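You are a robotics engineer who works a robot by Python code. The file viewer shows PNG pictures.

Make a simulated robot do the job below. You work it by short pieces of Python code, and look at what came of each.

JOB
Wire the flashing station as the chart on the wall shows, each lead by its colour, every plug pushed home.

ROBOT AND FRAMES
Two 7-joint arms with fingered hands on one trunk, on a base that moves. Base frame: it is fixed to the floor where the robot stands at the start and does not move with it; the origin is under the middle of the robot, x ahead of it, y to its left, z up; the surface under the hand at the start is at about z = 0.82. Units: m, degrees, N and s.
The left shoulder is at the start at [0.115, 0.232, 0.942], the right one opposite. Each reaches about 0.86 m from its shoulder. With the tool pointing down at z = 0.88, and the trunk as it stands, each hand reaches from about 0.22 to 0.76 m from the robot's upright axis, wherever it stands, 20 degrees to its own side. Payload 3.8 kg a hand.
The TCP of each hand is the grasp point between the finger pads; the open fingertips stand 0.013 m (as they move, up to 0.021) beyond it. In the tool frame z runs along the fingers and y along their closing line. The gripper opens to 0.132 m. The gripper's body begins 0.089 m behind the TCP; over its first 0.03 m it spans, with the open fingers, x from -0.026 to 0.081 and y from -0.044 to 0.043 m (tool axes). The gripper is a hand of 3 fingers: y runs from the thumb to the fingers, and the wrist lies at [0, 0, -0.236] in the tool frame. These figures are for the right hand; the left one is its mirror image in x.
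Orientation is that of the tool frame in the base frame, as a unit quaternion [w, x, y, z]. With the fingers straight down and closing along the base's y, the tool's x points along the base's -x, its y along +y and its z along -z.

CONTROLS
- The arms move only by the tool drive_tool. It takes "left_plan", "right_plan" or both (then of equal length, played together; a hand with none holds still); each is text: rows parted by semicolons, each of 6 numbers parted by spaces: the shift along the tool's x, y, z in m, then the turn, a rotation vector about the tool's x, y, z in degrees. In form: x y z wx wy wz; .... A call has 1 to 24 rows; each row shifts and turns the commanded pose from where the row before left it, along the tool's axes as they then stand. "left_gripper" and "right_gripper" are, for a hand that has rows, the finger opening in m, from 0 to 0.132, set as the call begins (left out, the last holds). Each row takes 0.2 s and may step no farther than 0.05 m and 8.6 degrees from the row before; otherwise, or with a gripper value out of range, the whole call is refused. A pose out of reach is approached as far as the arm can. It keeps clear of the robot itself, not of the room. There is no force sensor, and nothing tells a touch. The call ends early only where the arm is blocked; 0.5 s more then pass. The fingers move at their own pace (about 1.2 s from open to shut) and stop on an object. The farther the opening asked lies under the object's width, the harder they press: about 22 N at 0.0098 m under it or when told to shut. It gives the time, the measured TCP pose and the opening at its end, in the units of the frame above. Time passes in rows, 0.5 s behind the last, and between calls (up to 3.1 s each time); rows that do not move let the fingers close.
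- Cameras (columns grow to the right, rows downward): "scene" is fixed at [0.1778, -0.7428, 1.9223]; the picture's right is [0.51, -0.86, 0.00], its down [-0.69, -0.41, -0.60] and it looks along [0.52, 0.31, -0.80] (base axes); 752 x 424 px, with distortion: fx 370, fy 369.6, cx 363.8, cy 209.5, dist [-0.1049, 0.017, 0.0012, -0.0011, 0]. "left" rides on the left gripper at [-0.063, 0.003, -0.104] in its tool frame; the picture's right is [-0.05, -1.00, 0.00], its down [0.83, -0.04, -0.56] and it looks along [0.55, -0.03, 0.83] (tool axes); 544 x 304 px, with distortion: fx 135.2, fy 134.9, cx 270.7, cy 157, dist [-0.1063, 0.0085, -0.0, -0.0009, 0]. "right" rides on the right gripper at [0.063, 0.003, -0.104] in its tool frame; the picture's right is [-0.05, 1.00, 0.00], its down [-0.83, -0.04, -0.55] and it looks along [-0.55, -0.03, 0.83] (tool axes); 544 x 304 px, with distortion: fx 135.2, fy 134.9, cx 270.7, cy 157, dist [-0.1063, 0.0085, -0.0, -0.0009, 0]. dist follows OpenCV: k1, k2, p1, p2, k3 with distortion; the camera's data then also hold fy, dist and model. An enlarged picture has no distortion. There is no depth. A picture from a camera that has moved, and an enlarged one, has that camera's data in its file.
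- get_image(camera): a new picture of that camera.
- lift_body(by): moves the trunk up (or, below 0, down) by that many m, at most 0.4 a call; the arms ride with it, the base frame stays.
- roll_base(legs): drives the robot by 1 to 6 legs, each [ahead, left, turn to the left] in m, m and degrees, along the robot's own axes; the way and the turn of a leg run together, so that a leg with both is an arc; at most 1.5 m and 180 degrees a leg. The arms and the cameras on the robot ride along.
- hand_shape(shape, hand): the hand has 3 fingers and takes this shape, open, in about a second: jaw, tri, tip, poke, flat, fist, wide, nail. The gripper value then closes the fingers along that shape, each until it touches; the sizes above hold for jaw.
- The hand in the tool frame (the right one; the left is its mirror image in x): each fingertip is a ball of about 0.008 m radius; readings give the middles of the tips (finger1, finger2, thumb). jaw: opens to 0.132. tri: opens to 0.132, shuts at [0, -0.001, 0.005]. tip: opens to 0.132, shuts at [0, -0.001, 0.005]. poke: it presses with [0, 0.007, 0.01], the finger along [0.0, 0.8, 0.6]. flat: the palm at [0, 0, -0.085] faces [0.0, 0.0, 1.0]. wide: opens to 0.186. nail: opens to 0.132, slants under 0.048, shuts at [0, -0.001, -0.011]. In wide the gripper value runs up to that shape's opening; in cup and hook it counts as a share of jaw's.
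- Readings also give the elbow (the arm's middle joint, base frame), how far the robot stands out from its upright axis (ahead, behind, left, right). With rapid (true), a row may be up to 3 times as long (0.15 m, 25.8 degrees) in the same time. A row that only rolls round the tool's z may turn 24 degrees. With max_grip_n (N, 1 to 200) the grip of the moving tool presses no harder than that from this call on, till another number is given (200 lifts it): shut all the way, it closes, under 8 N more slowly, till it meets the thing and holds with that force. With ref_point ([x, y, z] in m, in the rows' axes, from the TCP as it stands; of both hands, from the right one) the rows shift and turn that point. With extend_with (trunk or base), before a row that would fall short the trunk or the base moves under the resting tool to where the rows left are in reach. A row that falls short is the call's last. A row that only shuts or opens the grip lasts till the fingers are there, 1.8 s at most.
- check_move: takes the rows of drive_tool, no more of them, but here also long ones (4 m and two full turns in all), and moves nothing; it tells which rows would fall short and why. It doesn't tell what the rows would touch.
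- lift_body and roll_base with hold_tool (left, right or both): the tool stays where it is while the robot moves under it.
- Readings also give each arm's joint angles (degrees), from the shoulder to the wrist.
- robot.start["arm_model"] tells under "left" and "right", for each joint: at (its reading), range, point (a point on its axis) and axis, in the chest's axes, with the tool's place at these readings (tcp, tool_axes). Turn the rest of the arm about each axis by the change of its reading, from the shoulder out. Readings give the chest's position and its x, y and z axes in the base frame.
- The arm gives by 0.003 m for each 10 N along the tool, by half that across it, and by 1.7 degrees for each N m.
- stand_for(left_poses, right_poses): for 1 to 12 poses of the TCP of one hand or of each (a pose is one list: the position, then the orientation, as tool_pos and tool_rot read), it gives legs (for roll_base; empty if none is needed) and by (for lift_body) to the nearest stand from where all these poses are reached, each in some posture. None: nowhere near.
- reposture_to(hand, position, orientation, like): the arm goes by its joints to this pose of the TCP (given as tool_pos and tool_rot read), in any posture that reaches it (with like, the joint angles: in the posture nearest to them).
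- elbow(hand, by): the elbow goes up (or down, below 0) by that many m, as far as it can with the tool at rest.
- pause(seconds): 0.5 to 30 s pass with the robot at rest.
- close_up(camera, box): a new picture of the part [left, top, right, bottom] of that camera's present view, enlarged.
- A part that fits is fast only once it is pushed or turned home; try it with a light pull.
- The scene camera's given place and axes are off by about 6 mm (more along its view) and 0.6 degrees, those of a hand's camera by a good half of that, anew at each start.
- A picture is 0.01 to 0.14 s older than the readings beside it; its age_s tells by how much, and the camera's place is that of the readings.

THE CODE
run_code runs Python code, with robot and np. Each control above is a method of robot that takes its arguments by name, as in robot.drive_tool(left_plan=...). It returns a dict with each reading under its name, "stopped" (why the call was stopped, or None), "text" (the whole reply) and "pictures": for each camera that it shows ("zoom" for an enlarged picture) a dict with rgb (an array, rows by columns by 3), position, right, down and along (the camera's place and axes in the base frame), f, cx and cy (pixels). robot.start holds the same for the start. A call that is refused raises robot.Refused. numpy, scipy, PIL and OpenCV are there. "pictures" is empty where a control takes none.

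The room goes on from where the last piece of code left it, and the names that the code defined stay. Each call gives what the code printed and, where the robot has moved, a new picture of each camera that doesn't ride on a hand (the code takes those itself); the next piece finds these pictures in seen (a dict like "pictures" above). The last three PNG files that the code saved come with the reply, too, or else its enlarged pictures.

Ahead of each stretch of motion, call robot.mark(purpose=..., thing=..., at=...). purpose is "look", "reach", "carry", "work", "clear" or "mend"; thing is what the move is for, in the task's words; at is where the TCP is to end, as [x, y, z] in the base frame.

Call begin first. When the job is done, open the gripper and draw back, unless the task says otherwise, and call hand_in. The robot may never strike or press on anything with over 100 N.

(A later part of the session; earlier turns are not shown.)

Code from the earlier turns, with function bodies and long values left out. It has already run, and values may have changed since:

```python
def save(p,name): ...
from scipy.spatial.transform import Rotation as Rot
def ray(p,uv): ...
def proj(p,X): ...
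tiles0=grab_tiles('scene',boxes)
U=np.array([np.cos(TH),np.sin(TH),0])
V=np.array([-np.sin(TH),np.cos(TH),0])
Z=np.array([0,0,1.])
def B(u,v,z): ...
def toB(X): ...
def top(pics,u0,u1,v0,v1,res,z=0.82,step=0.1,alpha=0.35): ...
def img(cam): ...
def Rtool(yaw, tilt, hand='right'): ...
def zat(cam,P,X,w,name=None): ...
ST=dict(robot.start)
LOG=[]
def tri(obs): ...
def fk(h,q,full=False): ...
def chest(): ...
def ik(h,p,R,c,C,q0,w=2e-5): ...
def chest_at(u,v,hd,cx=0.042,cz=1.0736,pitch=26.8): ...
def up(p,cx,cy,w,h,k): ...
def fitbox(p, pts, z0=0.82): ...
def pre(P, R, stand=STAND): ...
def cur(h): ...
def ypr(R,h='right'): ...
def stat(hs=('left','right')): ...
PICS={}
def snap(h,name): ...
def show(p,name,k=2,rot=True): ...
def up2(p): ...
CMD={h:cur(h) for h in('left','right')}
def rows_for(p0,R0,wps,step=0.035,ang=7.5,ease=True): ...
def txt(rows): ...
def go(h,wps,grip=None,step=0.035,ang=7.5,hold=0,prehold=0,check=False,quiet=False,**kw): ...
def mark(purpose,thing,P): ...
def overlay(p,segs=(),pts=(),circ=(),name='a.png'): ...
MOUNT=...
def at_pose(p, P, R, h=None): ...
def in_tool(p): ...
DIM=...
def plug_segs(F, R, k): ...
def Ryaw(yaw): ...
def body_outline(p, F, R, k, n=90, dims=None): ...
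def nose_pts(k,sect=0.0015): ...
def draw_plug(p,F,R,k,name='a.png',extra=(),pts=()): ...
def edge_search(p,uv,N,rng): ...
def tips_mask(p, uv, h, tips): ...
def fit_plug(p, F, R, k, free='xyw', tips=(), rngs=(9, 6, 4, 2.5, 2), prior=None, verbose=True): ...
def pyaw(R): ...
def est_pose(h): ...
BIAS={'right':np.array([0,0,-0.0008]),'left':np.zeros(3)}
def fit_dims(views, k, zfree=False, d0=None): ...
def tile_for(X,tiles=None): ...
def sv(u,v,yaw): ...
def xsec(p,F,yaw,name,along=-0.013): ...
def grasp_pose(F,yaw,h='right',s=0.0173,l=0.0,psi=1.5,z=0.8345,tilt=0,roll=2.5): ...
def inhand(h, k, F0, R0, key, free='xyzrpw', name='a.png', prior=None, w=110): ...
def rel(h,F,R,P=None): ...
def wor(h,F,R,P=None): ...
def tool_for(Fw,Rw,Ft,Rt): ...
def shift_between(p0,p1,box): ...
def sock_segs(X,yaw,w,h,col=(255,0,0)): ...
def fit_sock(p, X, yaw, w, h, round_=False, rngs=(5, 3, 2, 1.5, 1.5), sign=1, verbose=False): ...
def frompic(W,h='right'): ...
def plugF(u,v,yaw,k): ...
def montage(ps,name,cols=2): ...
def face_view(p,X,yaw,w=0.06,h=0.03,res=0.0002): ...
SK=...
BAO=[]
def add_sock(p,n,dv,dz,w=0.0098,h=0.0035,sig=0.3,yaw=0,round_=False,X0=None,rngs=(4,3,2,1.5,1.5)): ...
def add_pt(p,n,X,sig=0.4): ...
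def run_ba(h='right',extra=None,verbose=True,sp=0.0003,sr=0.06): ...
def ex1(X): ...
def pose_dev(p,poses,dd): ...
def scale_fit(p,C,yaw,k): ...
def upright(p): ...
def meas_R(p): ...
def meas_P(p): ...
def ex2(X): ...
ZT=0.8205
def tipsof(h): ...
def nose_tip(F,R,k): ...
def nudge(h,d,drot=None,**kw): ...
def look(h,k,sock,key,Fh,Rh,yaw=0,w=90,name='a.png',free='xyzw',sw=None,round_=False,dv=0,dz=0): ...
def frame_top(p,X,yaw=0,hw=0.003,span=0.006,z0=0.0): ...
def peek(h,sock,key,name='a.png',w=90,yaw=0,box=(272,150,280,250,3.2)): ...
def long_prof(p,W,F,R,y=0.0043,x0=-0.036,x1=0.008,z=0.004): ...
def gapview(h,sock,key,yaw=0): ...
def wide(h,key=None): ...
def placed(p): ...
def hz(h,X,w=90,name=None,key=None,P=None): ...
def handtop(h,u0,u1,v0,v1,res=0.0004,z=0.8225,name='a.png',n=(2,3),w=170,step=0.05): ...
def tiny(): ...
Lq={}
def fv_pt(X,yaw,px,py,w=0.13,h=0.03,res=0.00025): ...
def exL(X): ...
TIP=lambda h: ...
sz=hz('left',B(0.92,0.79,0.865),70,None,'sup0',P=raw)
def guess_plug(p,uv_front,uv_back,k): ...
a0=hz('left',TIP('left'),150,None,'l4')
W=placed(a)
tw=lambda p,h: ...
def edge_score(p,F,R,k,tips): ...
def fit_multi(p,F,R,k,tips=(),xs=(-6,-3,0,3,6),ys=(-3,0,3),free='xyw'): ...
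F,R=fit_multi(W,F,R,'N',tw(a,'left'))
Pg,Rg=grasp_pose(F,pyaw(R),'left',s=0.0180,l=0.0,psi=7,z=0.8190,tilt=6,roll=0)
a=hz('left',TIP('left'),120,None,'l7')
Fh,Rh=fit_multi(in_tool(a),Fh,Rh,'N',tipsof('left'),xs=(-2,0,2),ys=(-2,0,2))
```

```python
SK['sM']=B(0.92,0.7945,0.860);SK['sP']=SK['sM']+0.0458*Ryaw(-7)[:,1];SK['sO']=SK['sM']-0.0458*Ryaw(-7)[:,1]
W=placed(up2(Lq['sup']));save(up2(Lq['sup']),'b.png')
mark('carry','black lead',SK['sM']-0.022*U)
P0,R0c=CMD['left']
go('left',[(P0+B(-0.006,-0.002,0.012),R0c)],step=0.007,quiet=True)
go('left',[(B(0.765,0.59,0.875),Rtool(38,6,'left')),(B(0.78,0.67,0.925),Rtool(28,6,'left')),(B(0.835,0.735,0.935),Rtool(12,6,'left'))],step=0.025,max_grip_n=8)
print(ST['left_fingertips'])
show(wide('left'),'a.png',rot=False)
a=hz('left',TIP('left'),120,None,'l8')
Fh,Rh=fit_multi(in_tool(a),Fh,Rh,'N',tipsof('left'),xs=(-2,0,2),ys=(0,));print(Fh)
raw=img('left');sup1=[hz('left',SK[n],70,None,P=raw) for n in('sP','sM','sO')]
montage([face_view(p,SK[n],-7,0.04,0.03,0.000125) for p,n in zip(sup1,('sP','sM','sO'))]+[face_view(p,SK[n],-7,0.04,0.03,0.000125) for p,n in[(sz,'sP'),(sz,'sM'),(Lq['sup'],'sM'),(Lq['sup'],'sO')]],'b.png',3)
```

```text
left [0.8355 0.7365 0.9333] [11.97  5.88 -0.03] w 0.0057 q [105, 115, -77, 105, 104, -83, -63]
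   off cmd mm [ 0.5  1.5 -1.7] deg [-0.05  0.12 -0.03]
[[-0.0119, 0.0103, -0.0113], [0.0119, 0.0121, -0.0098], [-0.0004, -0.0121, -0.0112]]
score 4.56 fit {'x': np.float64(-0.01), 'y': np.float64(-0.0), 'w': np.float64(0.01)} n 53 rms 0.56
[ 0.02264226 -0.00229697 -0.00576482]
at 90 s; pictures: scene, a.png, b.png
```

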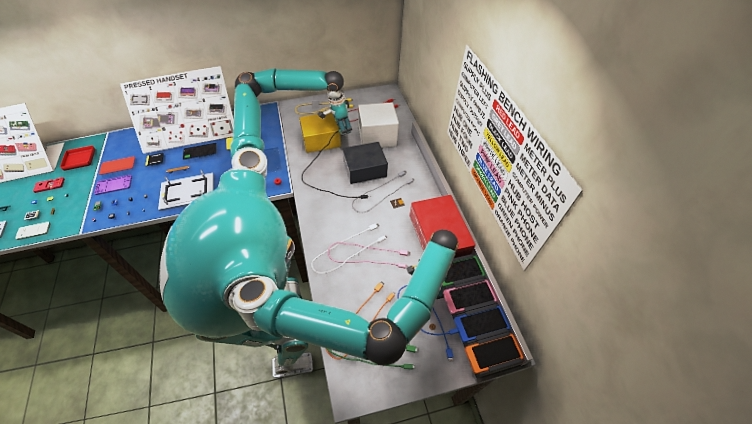

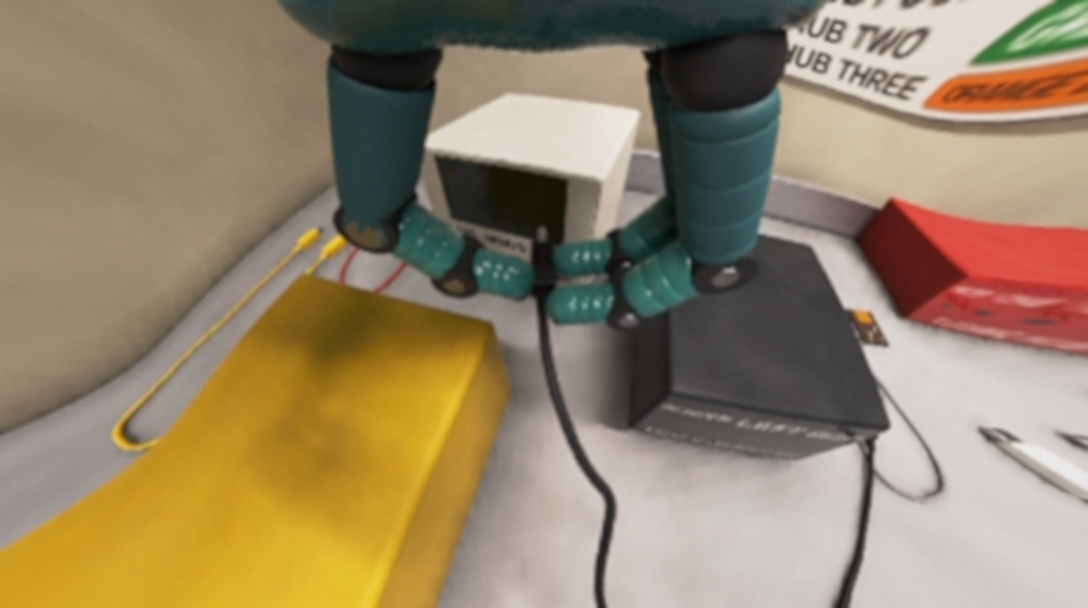

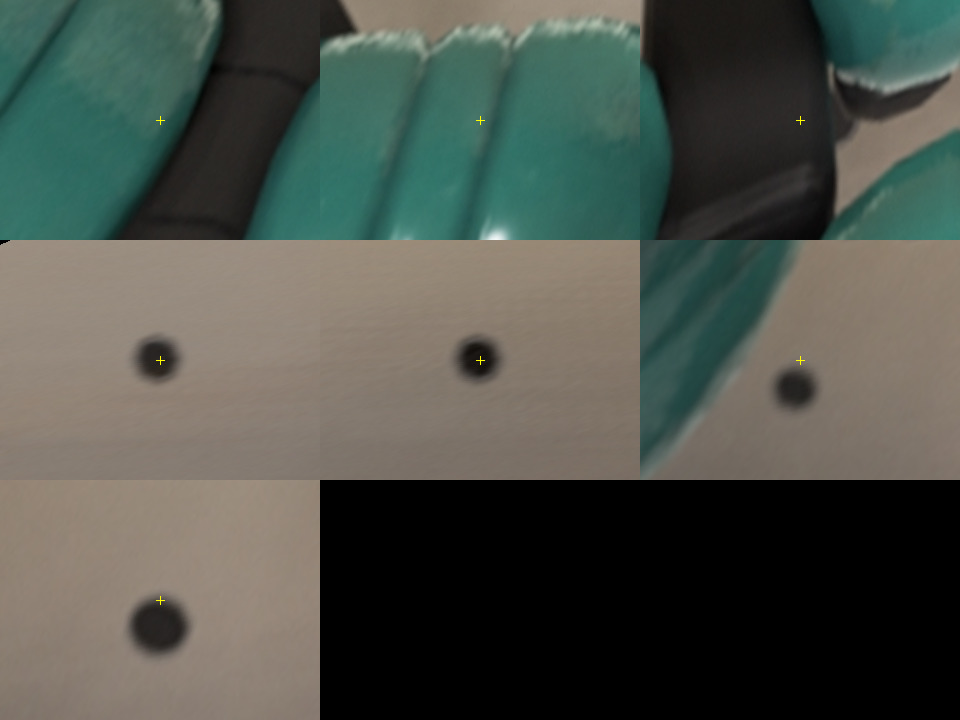

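```python
add_sock(sz,'sP',0.3,0.2,0.005,0.005,0.3,-7,True);add_sock(sz,'sM',0.2,0.1,0.005,0.005,0.3,-7,True)
add_sock(Lq['sup'],'sM',0.6,-3.5,0.005,0.005,0.3,-7,True);add_sock(Lq['sup'],'sO',0.1,-3.3,0.0065,0.0065,0.3,-7,True)
X,e=tri([(placed(o[0]),o[2]) for o in BAO if o[1]=='sM']);print(toB(X),e)
dS=X-SK['sM']
for n in('sP','sM','sO'):SK[n]=SK[n]+dS
Pp,Rp=tool_for(SK['sM']-(0.013+0.012)*Ryaw(-7)[:,0],Ryaw(-7),Fh,Rh);print(toB(Pp),ypr(Rp,'left'))
go('left',[(B(0.862,0.745,0.905),Rtool(8,6,'left')),(B(0.865,0.755,0.862),Rtool(3,6,'left')),(Pp,Rp)],step=0.018)
a=hz('left',SK['sM']-0.018*U,130,None,'l9')
Fh,Rh=fit_multi(in_tool(a),Fh,Rh,'N',tipsof('left'),xs=(-1,1),ys=(0,));print(Fh)
W=placed(a);Fw_,Rw_=wor('left',Fh,Rh,a['cmd'])
draw_plug(up2(W),Fw_,Rw_,'N',extra=sock_segs(SK['sM'],-7,0.005,0.005))
```

```text
sP [0.9256 0.8403 0.8598] 5.02 5.26
sM [0.92   0.7947 0.8597] 4.8 5.28
sM [0.9201 0.7951 0.8564] 4.7 4.6
sO [0.9144 0.7492 0.8568] 6.9 6.63
[0.9169791  0.79201682 0.8604326 ] [0.0003578845847836245, 0.00035788458478359686]
[0.87026872 0.79753431 0.8523326 ] [-12.42111443   6.          -0.        ]
left [0.8713 0.7992 0.8505] [-12.52   6.12  -0.15] w 0.0057 q [95, 108, -83, 87, 108, -70, -102]
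   off cmd mm [ 1.   1.6 -1.8] deg [-0.17 -0.08 -0.1 ]
score 2.47 fit {'x': np.float64(-0.03), 'y': np.float64(0.07), 'w': np.float64(0.58)} n 32 rms 0.45
[ 0.02279981 -0.00249676 -0.00574826]
at 92 s; pictures: scene, a.png
```

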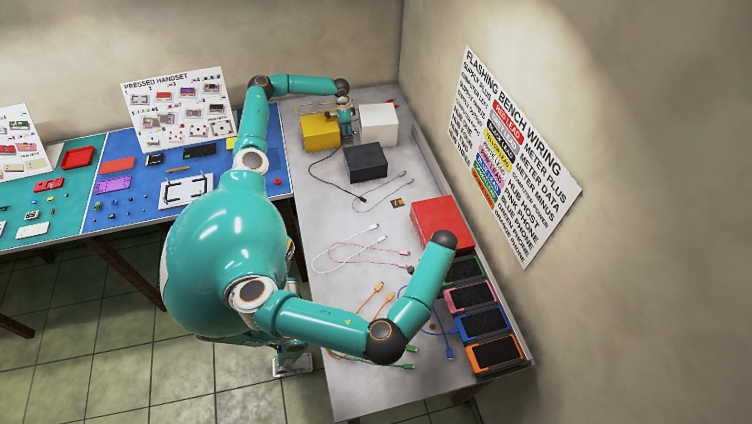

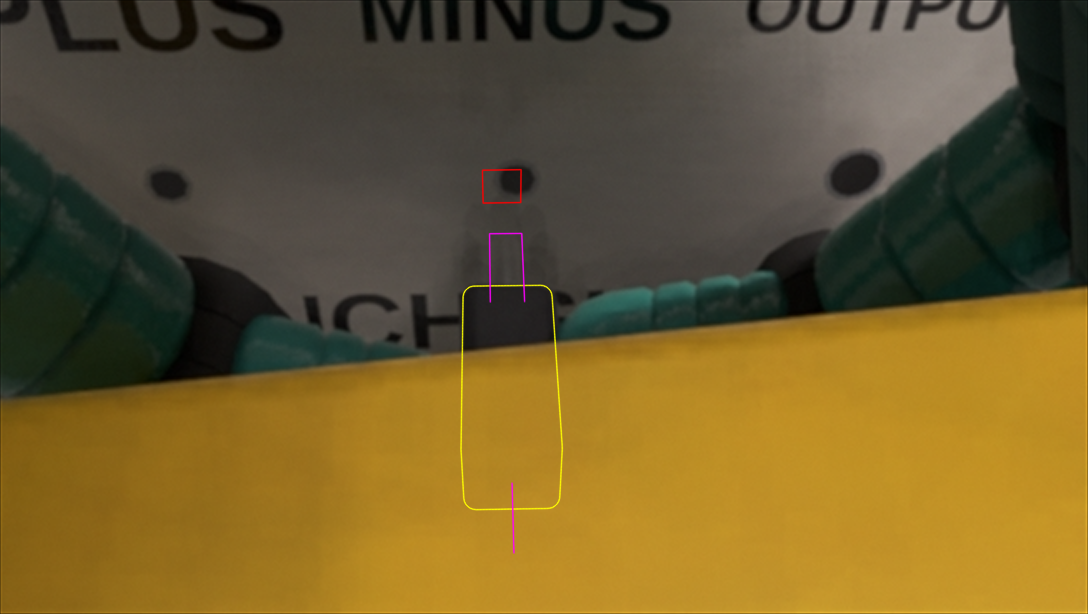

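```python
def add_uv2(p,n,uv2,w,h,yaw,round_,sig=0.3):
    W=placed(p);o,d=ray(up2(W),uv2);f=Ryaw(yaw)[:,0];X=o+d*((SK[n]-o)@f)/(d@f)
    return add_sock(p,n,0,0,w,h,sig,yaw,round_,X0=X)
add_uv2(a,'sP',(168,184),.005,.005,-7,True);add_uv2(a,'sM',(517,179),.005,.005,-7,True);add_uv2(a,'sO',(855,174),.0066,.0066,-7,True)
def exL2(X):
    out=[(X['sM'][2]-X[n][2])/0.0001 for n in('sP','sO')]+list((X['sP']+X['sO']-2*X['sM'])[:2]/0.0002)
    return np.r_[exL(X),out]
mL,XL,poses,dd=run_ba('left',extra=exL2,sp=0.0007,sr=0.08)
MOUNT['left']=mL
for n in('cP','cL','cR','sP','sM','sO'):SK[n]=XL[n]
d=SK['sP']-SK['sO'];YS=np.degrees(np.arctan2(-d@U,d@V));print(YS,np.linalg.norm(d))
Pn,Rn=pose_dev(a,poses,dd);print(toB(Pn-a['cmd'][0]))
def contrast(p,lo=None,hi=None):
    q=dict(p);q.pop('_g',None);im=np.asarray(p['rgb']).astype(float);lo=np.percentile(im,2) if lo is None else lo;hi=np.percentile(im,97) if hi is None else hi
    q['rgb']=np.clip((im-lo)/(hi-lo)*255,0,255).astype(np.uint8);return q
b=hz('left',SK['sM']-0.012*U,60,None,'l10');save(contrast(up(b,272,150,300,290,2.6),20,120),'a.png')
for k in('l7','l8'):
    F,R=fit_plug(in_tool(PICS[k]),Fh,Rh,'N','xyzw',tips=tipsof('left'));print(F)
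```

```text
sP [0.9222 0.8346 0.8613] 4.51 4.26
sM [0.9167 0.7901 0.8614] 4.45 4.33
sO [0.9113 0.7458 0.8615] 6.36 6.29
mount [-2.68  0.78  4.34 -0.33 -0.08  0.14] sd [0.8  0.38 1.05 0.1  0.19 0.17] rms 0.41 max dev [0.25 0.61 0.38 0.03 0.03 0.03]
   cL [0.8173 0.6055 0.8615] [0.82 0.78 1.17]
   cP [0.8168 0.6474 0.8615] [0.87 0.81 1.18]
   cR [0.8178 0.5635 0.8615] [0.8  0.81 1.17]
   h2 [0.9956 0.2326 0.8604] [1.39 2.54 0.95]
   h3 [0.9956 0.1907 0.8603] [1.5  2.66 0.95]
   h4 [0.9955 0.1488 0.8603] [1.62 2.81 0.95]
   sM [0.9169 0.7904 0.8611] [1.02 1.11 1.21]
   sO [0.9115 0.7457 0.861 ] [0.89 1.07 1.2 ]
   sP [0.9223 0.8351 0.8611] [1.22 1.17 1.23]
   whA [0.8541 0.3231 0.8293] [1.17 1.7  0.83]
   whC [0.8722 0.2658 0.8283] [1.35 2.13 0.87]
-6.87633341108223 0.09001345295333407
[-3.20746679e-04  5.40450331e-04 -1.39380598e-05]
fit {'x': np.float64(-1.92), 'y': np.float64(-0.46), 'z': np.float64(1.27), 'w': np.float64(-0.64)} n 50 rms 0.3
[ 0.02106213 -0.00187884 -0.00720848]
fit {'x': np.float64(-3.35), 'y': np.float64(-0.3), 'z': np.float64(2.61), 'w': np.float64(-0.08)} n 50 rms 0.54
[ 0.01977148 -0.00192801 -0.00869287]
at 92 s; pictures: a.png
```

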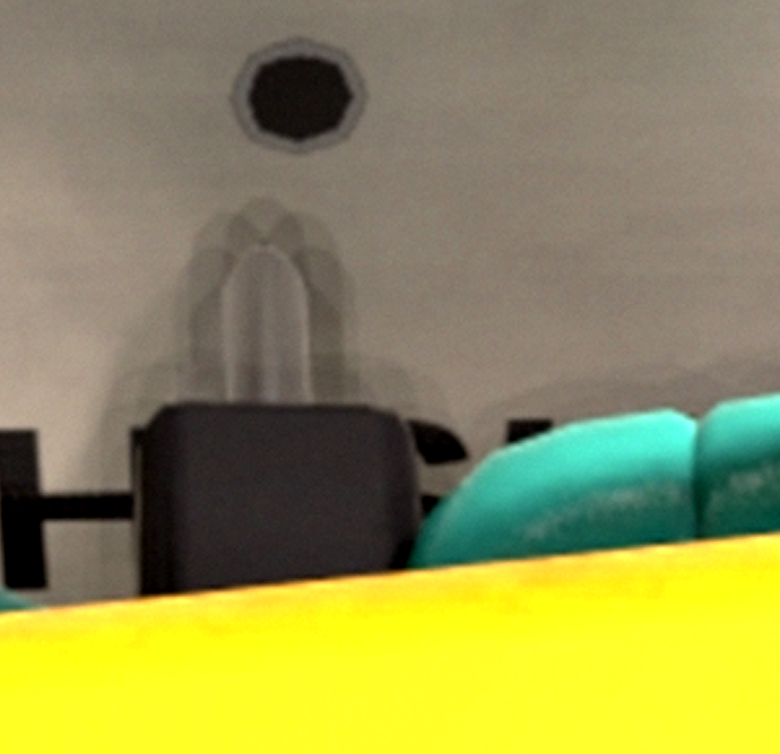

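```python
DIM['N'].update(l=0.0125,w=0.0035,h=0.0035)
Fh,Rh=fit_plug(in_tool(PICS['l8']),Fh+np.array([-0.001,0,-0.0012]),Rh,'N','xyw',tips=tipsof('left'));print(Fh)
Q=in_tool(up(b,272,150,300,290,2.6))
print('model tip px',proj(Q,nose_tip(Fh,Rh,'N')),'front top edge',proj(Q,Fh+0.0048*Rh[:,2]-0.0005*Rh[:,0]))
o,d=ray(Q,(264,250));tipT=o+d*((nose_tip(Fh,Rh,'N')-o)@Rh[:,2])/(d@Rh[:,2]);print(tipT,nose_tip(Fh,Rh,'N'))
Rs=Ryaw(YS);tipW=Pn+Rn@tipT;e=Rs.T@(tipW-SK['sM']);print(e*1e3)
mark('work','black lead',SK['sM']-0.022*U)
nudge('left',Rs@(np.array([-0.002,0,0])-e),step=0.006)
b=hz('left',SK['sM']-0.012*U,70,None,'l11');save(contrast(up(b,272,150,300,290,2.6),15,120),'a.png');print(toB(meas_P(b)-b['cmd'][0]))
```

```text
fit {'x': np.float64(-0.43), 'y': np.float64(-0.32), 'w': np.float64(0.33)} n 51 rms 0.6
[ 0.02139802 -0.00214365 -0.00699049]
model tip px [269.77166557 301.66428383] front top edge [277.90504849 409.26213865]
[ 0.0373349  -0.00369878 -0.00531546] [ 0.03378255 -0.00322953 -0.00568882]
[-9.74110447  1.97545452 -1.00229574]
left [0.8789 0.7942 0.8519] [-12.35   6.16  -0.  ] w 0.0057 q [96, 106, -82, 86, 108, -71, -101]
   off cmd mm [ 1.2 -0.4 -1.4] deg [-0.04 -0.15  0.07]
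[-5.34863375e-05  8.12102677e-04 -2.03076816e-04]
at 93 s; pictures: scene, a.png
```

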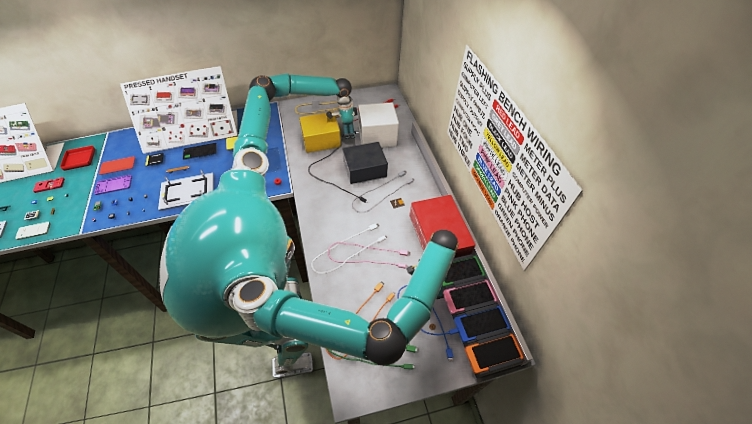

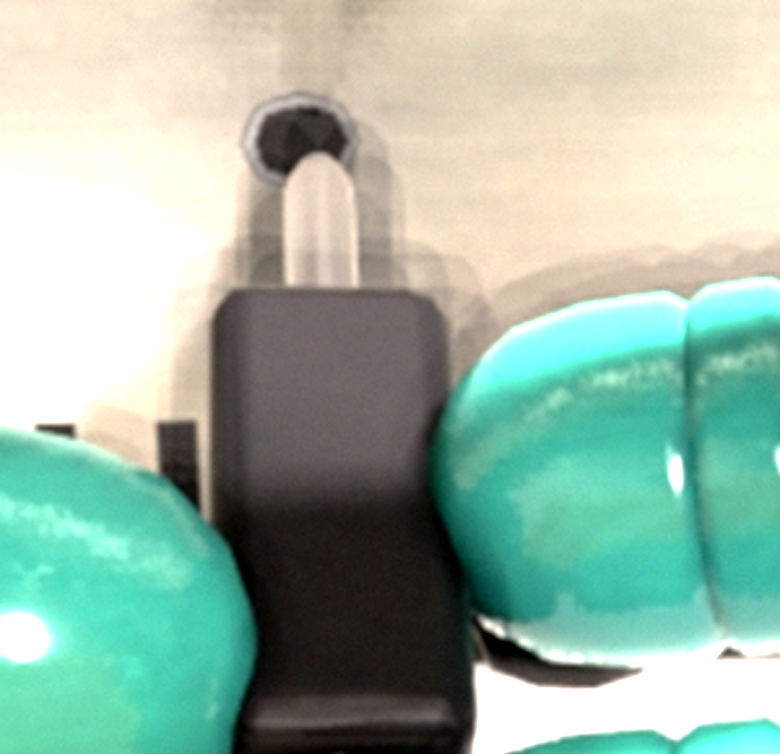

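```python
P0,R0c=CMD['left']
go('left',[(P0+Rs@np.array([0.0005,0.0008,0]),R0c),(P0+Rs@np.array([0.0065,0.0008,0]),R0c)],step=0.002,max_grip_n=12)
def pk(h,sock,yaw,key='_p',w=70,name='a.png',back=0.012,k=2.6,con=True):
    b=hz(h,SK[sock]-back*Ryaw(yaw)[:,0],w,None,key);im=up(b,272,150,300,290,k)
    if con: im=contrast(im)
    if name:save(im,name)
    print('lag',(Ryaw(yaw).T@(meas_P(b)-b['cmd'][0])*1e3).round(1),np.round(np.array(ST[h+'_fingertips'])[:,1:]*1e3,1).tolist());return im
pk('left','sM',YS,'l12');None
```

```text
left [0.8836 0.794  0.8517] [-12.36   5.96  -0.11] w 0.0051 q [97, 105, -84, 85, 108, -70, -102]
   off cmd mm [-0.6 -0.6 -1.6] deg [-0.1   0.07  0.06]
lag [-2.1  0.4 -0.2] [[10.3, -11.3], [11.0, -11.1], [-12.1, -11.2]]
at 94 s; pictures: scene, a.png
```

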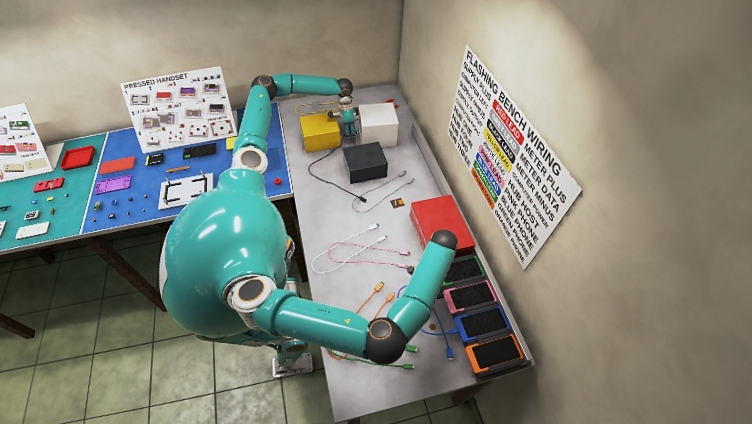

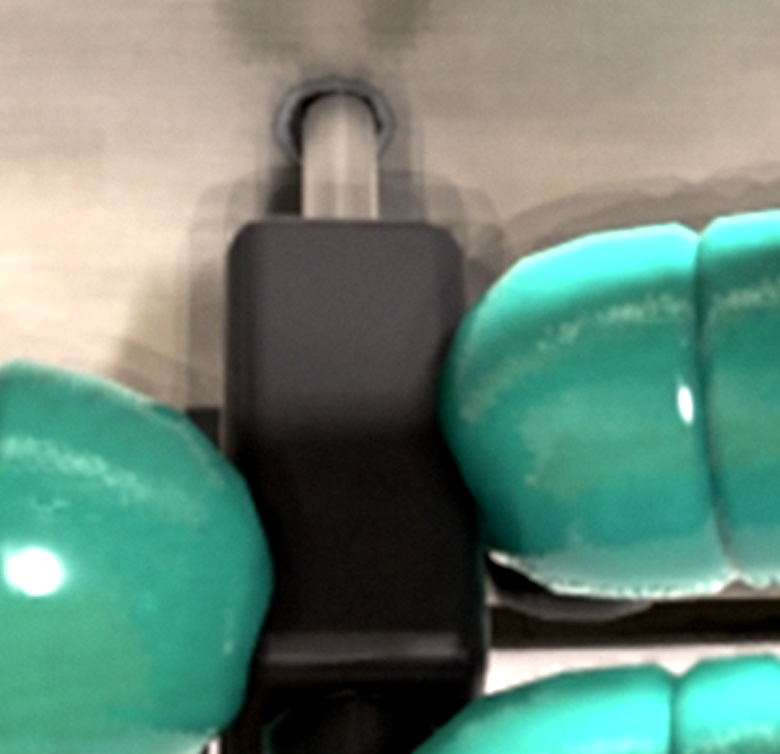

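```python
nudge('left',Rs@np.array([0.011,0,0]),step=0.0028,max_grip_n=20)
pk('left','sM',YS,'l13');None
```

```text
left [0.8904 0.7943 0.851 ] [-12.21   5.75  -0.23] w 0.0045 q [97, 103, -84, 83, 108, -71, -102]
   off cmd mm [-4.8  1.  -2.3] deg [-0.17  0.29  0.21]
lag [-5.2  0.2 -0. ] [[9.2, -12.1], [11.0, -11.1], [-12.1, -11.2]]
at 95 s; pictures: scene, a.png
```

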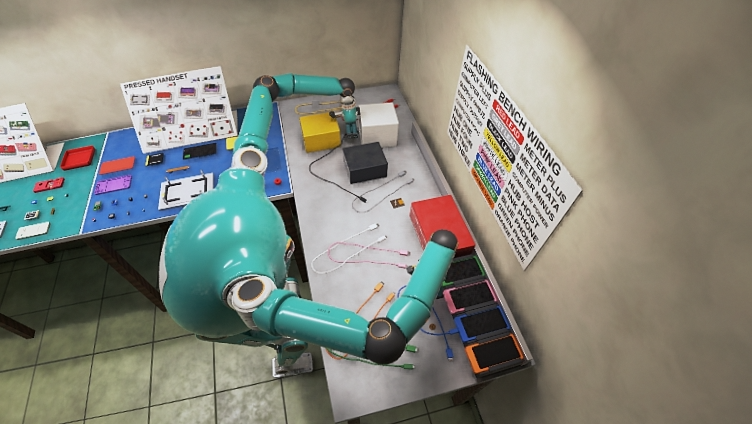

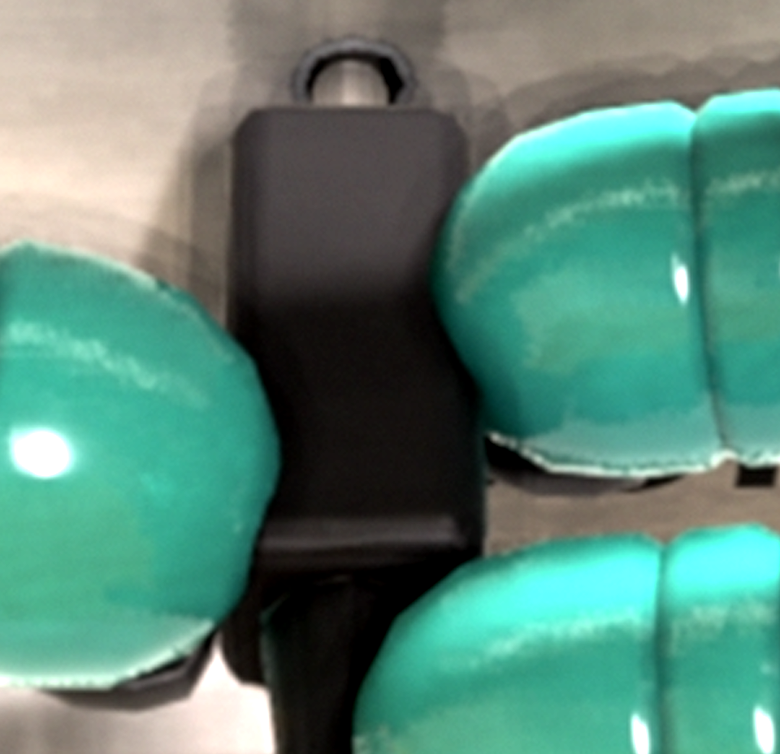

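```python
P0,R0c=CMD['left']
go('left',[(P0+Rs@np.array([0.0008,0,0.001]),R0c),(P0+Rs@np.array([0.0016,0,-0.001]),R0c),(P0+Rs@np.array([0.0024,0,0]),R0c)])
ims=[pk('left','sM',YS,'l14',name=None,k=1.8)]
lagx=lambda h,yaw,p:-0.5*((meas_P(p)-p['cmd'][0])+(cur(h)[0]-est_pose(h)[0]))@Ryaw(yaw)[:,0]
print(lagx('left',YS,PICS['l14']))
if lagx('left',YS,PICS['l14'])<0.0062:
    nudge('left',Rs@np.array([0.0025,0,0]),step=0.0013);ims.append(pk('left','sM',YS,'l15',name=None,k=1.8));print(lagx('left',YS,PICS['l15']))
montage(ims,'a.png')
```

```text
left [0.8917 0.7952 0.8511] [-12.1    5.9   -0.03] w 0.0045 q [97, 103, -84, 83, 108, -71, -102]
   off cmd mm [-5.9  2.2 -2.2] deg [-0.01  0.1   0.32]
lag [-6.6  0.9 -0.3] [[9.2, -12.1], [11.0, -11.1], [-10.1, -12.6]]
0.006858052319720066
at 95 s; pictures: scene, a.png
```

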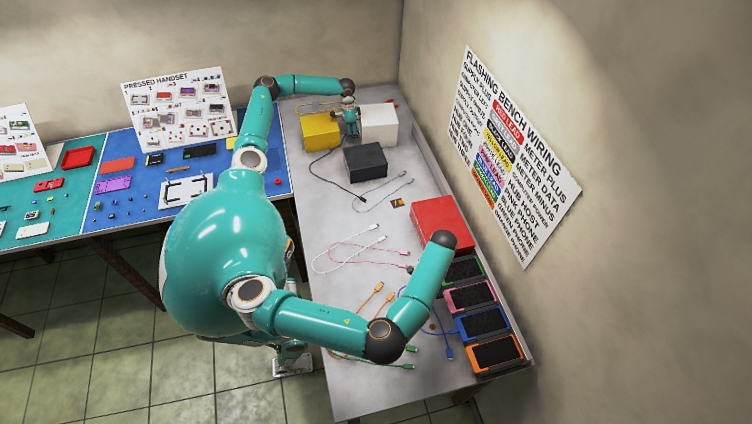

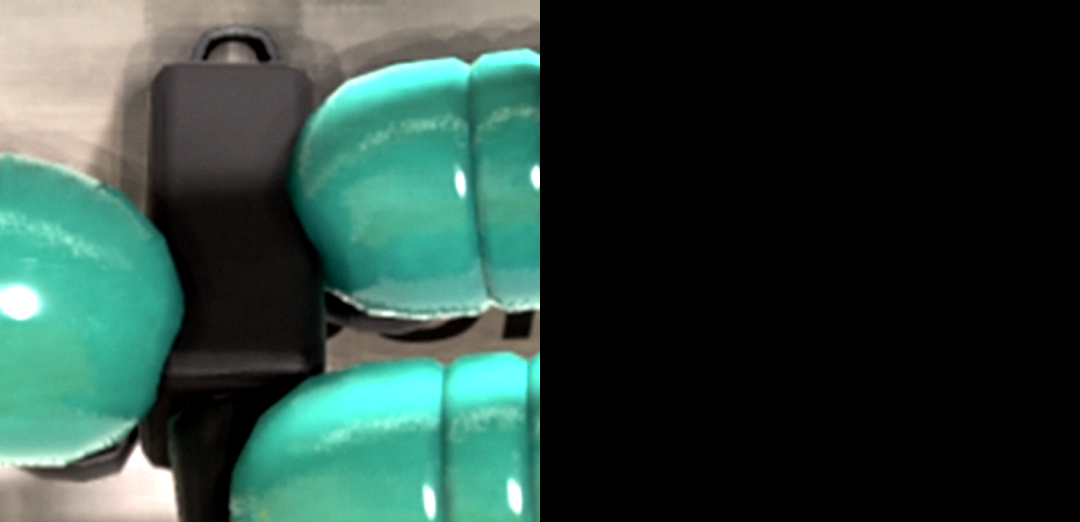

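```python
for l in LOG[-5:]:
    c=np.array(l['chest position']);C=np.array(l['chest axes']).T;P,T=fk('left',l['left_joint angles'])
    print(l['clock'],toB(c).round(4),np.round(l['robot x, y, heading'],4),'fk',toB(c+C@P).round(4),'read',toB(np.array(l['left_tool_pos'])).round(4),l['left_joint angles'])
nudge('left',Rs@np.array([-0.0062,0,0]),step=0.003)
im=pk('left','sM',YS,'l16',name=None,k=2.2,w=80)
p=PICS['l16'];W=placed(p)
F,R=fit_multi(W,SK['sM']-0.005*Rs[:,0],Rs,'N',tw(p,'left'),xs=(-2,0,2),ys=(0,),free='xyzw');print(Rs.T@(F-SK['sM'])*1e3,pyaw(R)-YS)
overlay(contrast(up(W,272,150,300,290,2.6)),[([SK['sM'],SK['sM']-0.04*Rs[:,0]],(255,0,0)),([SK['sM']+0.005*Z+0.005*Rs[:,1],SK['sM']+0.005*Z+0.005*Rs[:,1]-0.03*Rs[:,0]],(255,255,0)),([SK['sM']+0.005*Z-0.005*Rs[:,1],SK['sM']+0.005*Z-0.005*Rs[:,1]-0.03*Rs[:,0]],(255,255,0))])
S6=img('scene');z=zat('scene',S6,B(0.95,0.72,0.88),125)
o1=top([z],0.75,1.2,0.55,1.1,0.001,step=0);o0=top(tiles0,0.75,1.2,0.55,1.1,0.001,step=0)
montage([o0,o1],'b.png')
```

```text
91.7 [0.4389 0.2382 1.0723] [  0.4484  -0.1136 -45.8   ] fk [0.8714 0.7975 0.8504] read [0.8713 0.7992 0.8505] [95.1, 107.5, -82.8, 87.3, 108.2, -69.8, -102.1]
92.5 [0.4387 0.238  1.0723] [  0.4484  -0.1136 -45.8   ] fk [0.879  0.7941 0.8526] read [0.8789 0.7942 0.8519] [95.5, 106.3, -82.2, 86.4, 107.6, -70.6, -101.3]
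93.6 [0.4365 0.2367 1.0758] [  0.4484  -0.1136 -45.8   ] fk [0.8834 0.7924 0.8504] read [0.8836 0.794  0.8517] [96.6, 104.7, -84.4, 84.9, 107.7, -70.0, -101.5]
94.6 [0.4373 0.2389 1.0759] [  0.4483  -0.1135 -45.8   ] fk [0.8918 0.7955 0.8508] read [0.8904 0.7943 0.851 ] [96.7, 103.2, -84.0, 82.9, 107.5, -70.8, -101.6]
95.4 [0.4368 0.2388 1.0759] [  0.4483  -0.1135 -45.8   ] fk [0.8921 0.7951 0.8498] read [0.8917 0.7952 0.8511] [96.6, 102.9, -84.0, 82.6, 107.5, -70.9, -101.6]
left [0.8918 0.7943 0.8504] [-12.21   6.11  -0.17] w 0.0045 q [96, 103, -84, 83, 108, -70, -102]
   off cmd mm [ 0.4  0.5 -2.9] deg [-0.19 -0.07  0.22]
lag [-1.1  0.6 -2.1] [[9.2, -12.1], [10.2, -11.5], [-11.7, -12.2]]
score 3.99 fit {'x': np.float64(0.03), 'y': np.float64(-0.01), 'z': np.float64(-0.01), 'w': np.float64(-0.1)} n 39 rms 0.55
[-6.65838027  0.14039698  2.13224649] -1.8290208388537668
at 96 s; pictures: scene, a.png, b.png
```

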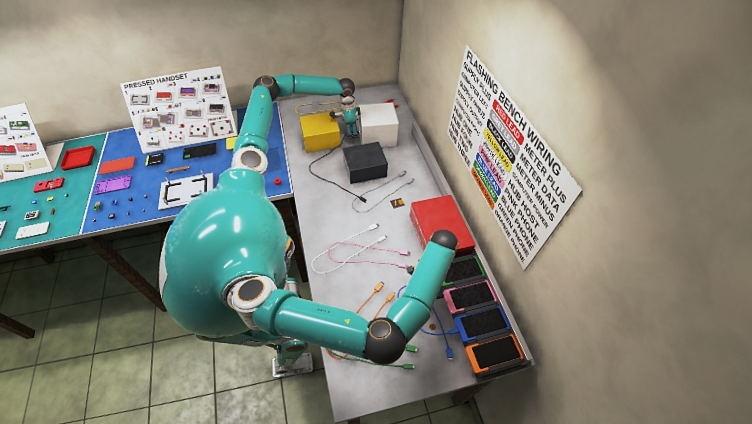

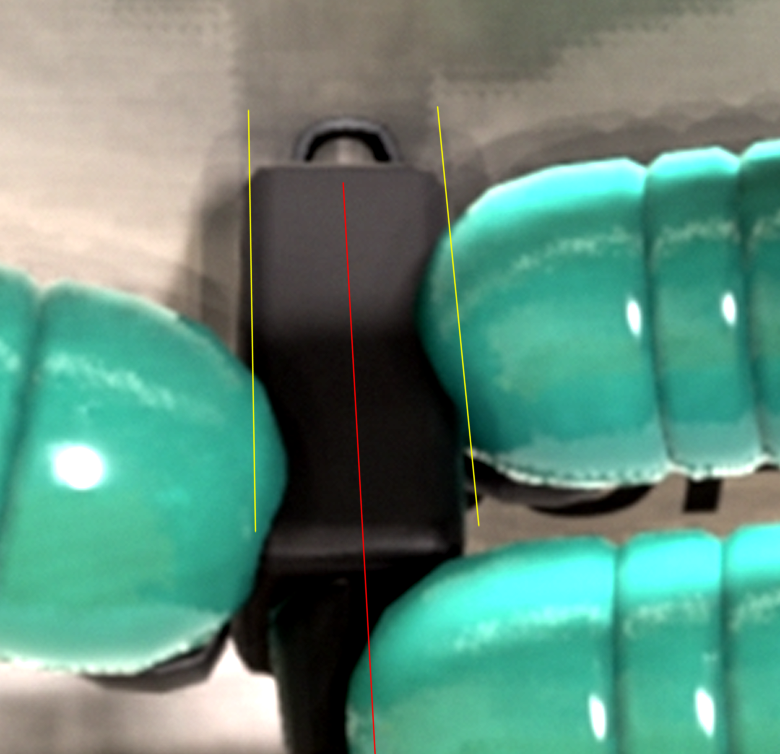

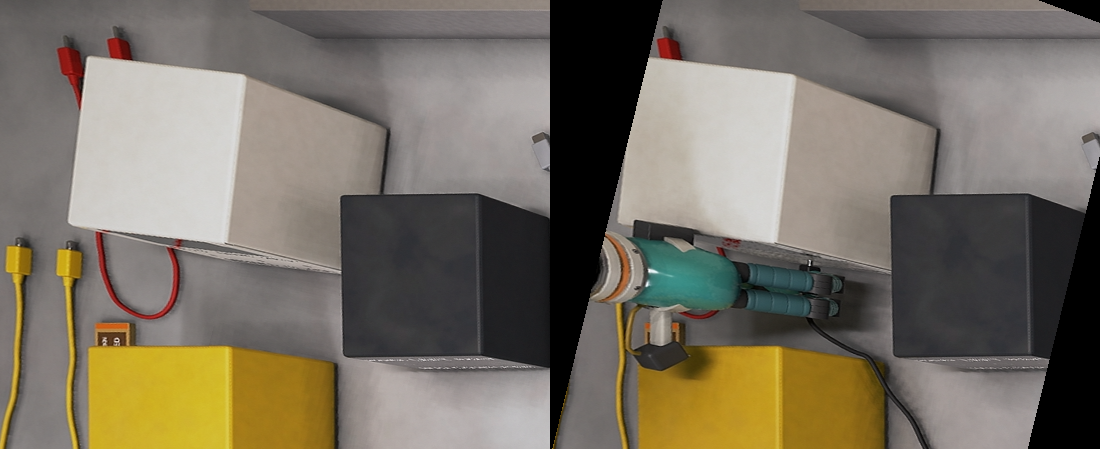

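```python
z=zat('scene',S6,SK['sM']+B(-0.005,0,0.02),40)
save(contrast(up(z,376,210,500,400,2.2)),'a.png');print(z['f'])
```

```text
4844.3
at 96 s; pictures: a.png
```

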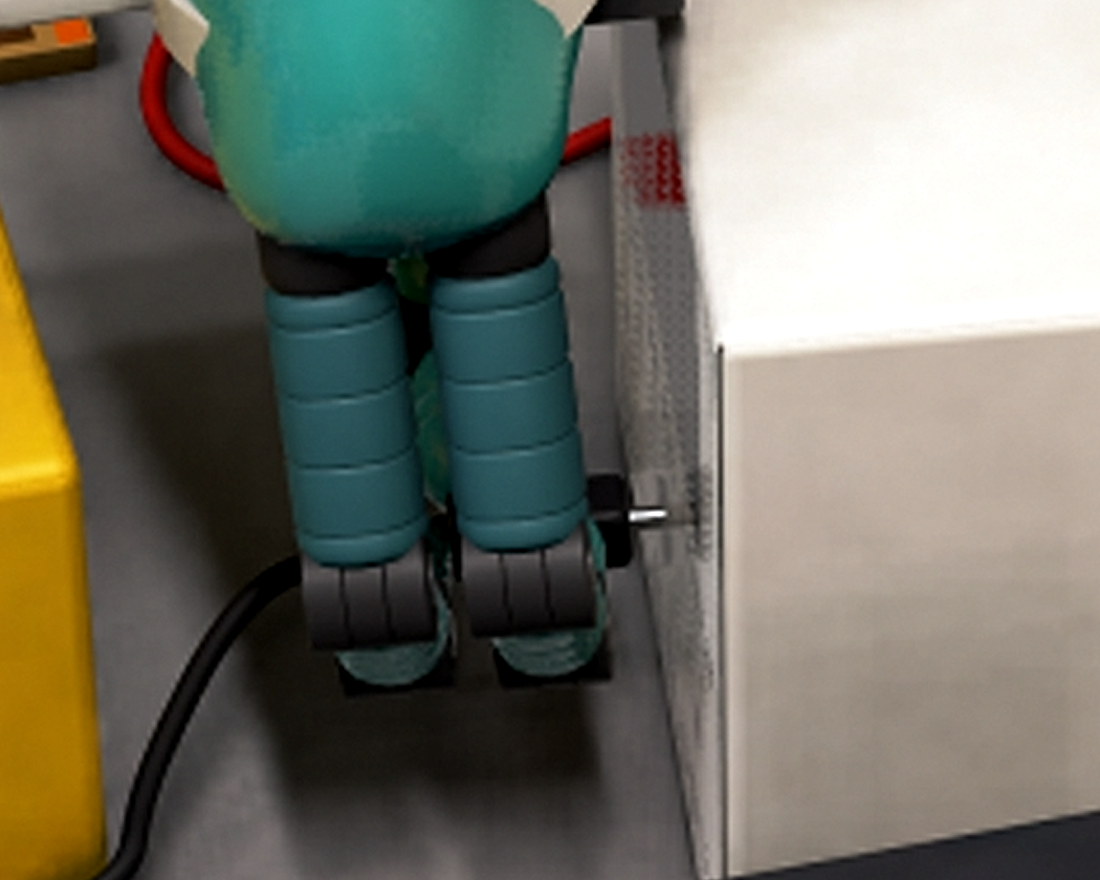

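```python
P0,R0c=CMD['left']
go('left',[(P0+Rs@np.array([0.001,-0.0016,0.001]),R0c),(P0+Rs@np.array([0.006,-0.002,0.001]),R0c)],step=0.0018)
im=pk('left','sM',YS,'l17',name=None,k=1.8,w=80);print(lagx('left',YS,PICS['l17']))
z=zat('scene',img('scene'),SK['sM']+B(-0.005,0,0.0),40)
montage([im,contrast(up(z,376,210,240,230,2.2))],'a.png')
```

```text
left [0.8921 0.7934 0.8516] [-12.1    5.65  -0.04] w 0.004 q [96, 103, -84, 83, 107, -71, -101]
   off cmd mm [-5.   2.3 -2.7] deg [0.04 0.35 0.32]
lag [-5.3  2.2 -2.2] [[9.2, -12.1], [10.2, -11.5], [-11.7, -12.2]]
0.00578946897178944
at 97 s; pictures: scene, a.png
```

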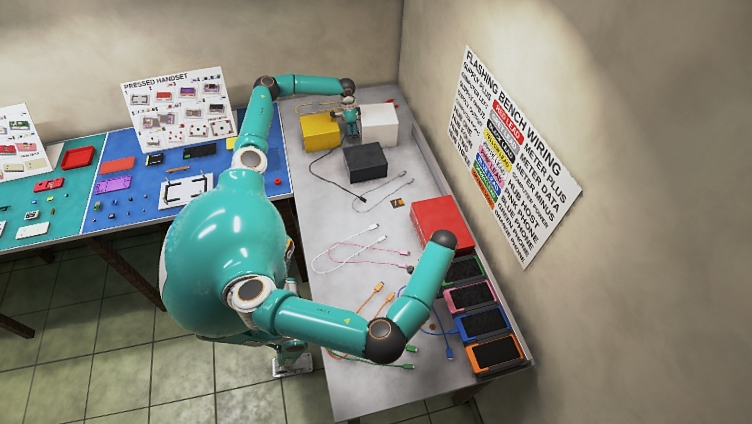

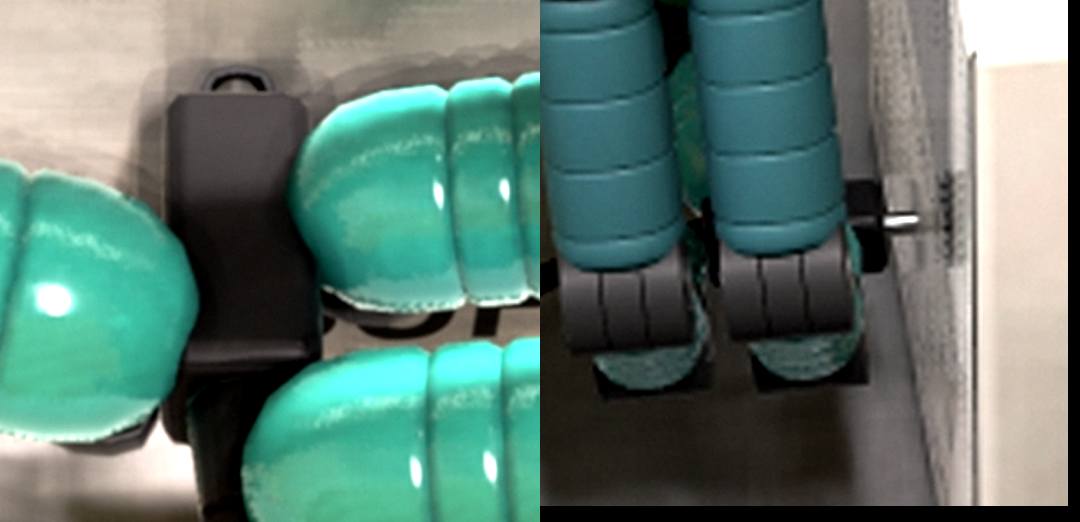

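```python
mark('mend','black lead',CMD['left'][0]-0.006*U)
nudge('left',Rs@np.array([-0.0055,0.0015,-0.001]),step=0.003,quiet=True)
go('left',[],grip=0.017,hold=1)
im=pk('left','sM',YS,'l18',name=None,k=2.2,w=80)
p=PICS['l18'];W=placed(p)
F,R=fit_multi(W,SK['sM']-0.005*Rs[:,0],Rs,'N',tw(p,'left'),xs=(-2,0,2),ys=(0,),free='xyzw');print(Rs.T@(F-SK['sM'])*1e3,pyaw(R)-YS)
F2,R2=fit_plug(W,F,R,'N','xyzrpw',tips=tw(p,'left'));print(Rs.T@(F2-SK['sM'])*1e3,np.degrees(Rot.from_matrix(Rs.T@R2).as_rotvec()))
Q=contrast(up(W,272,165,300,280,2.8),10,150);save(Q,'b.png');draw_plug(Q,F2,R2,'N',extra=[([SK['sM'],SK['sM']-0.04*Rs[:,0]],(255,0,0))])
```

```text
left [0.8924 0.7933 0.8516] [-12.36   6.21  -0.1 ] w 0.0171 q [96, 103, -84, 83, 108, -71, -102]
   off cmd mm [ 0.6  0.  -1.7] deg [-0.15 -0.19  0.06]
lag [-0.2  1.5 -0.8] [[17.3, -10.3], [17.0, -9.9], [-17.6, -11.9]]
score 4.21 fit {'x': np.float64(0.35), 'y': np.float64(0.01), 'z': np.float64(-0.22), 'w': np.float64(0.05)} n 78 rms 0.6
[-6.81801396  0.1298154   2.09127464] -0.2922987705613469
fit {'x': np.float64(0.24), 'y': np.float64(0.15), 'z': np.float64(-0.52), 'r': np.float64(2.9), 'p': np.float64(2.54), 'w': np.float64(0.15)} n 78 rms 0.61
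[-6.58108585  0.28174983  1.57413377] [ 2.90357306  2.53012444 -0.13777823]
at 99 s; pictures: scene, b.png, a.png
```

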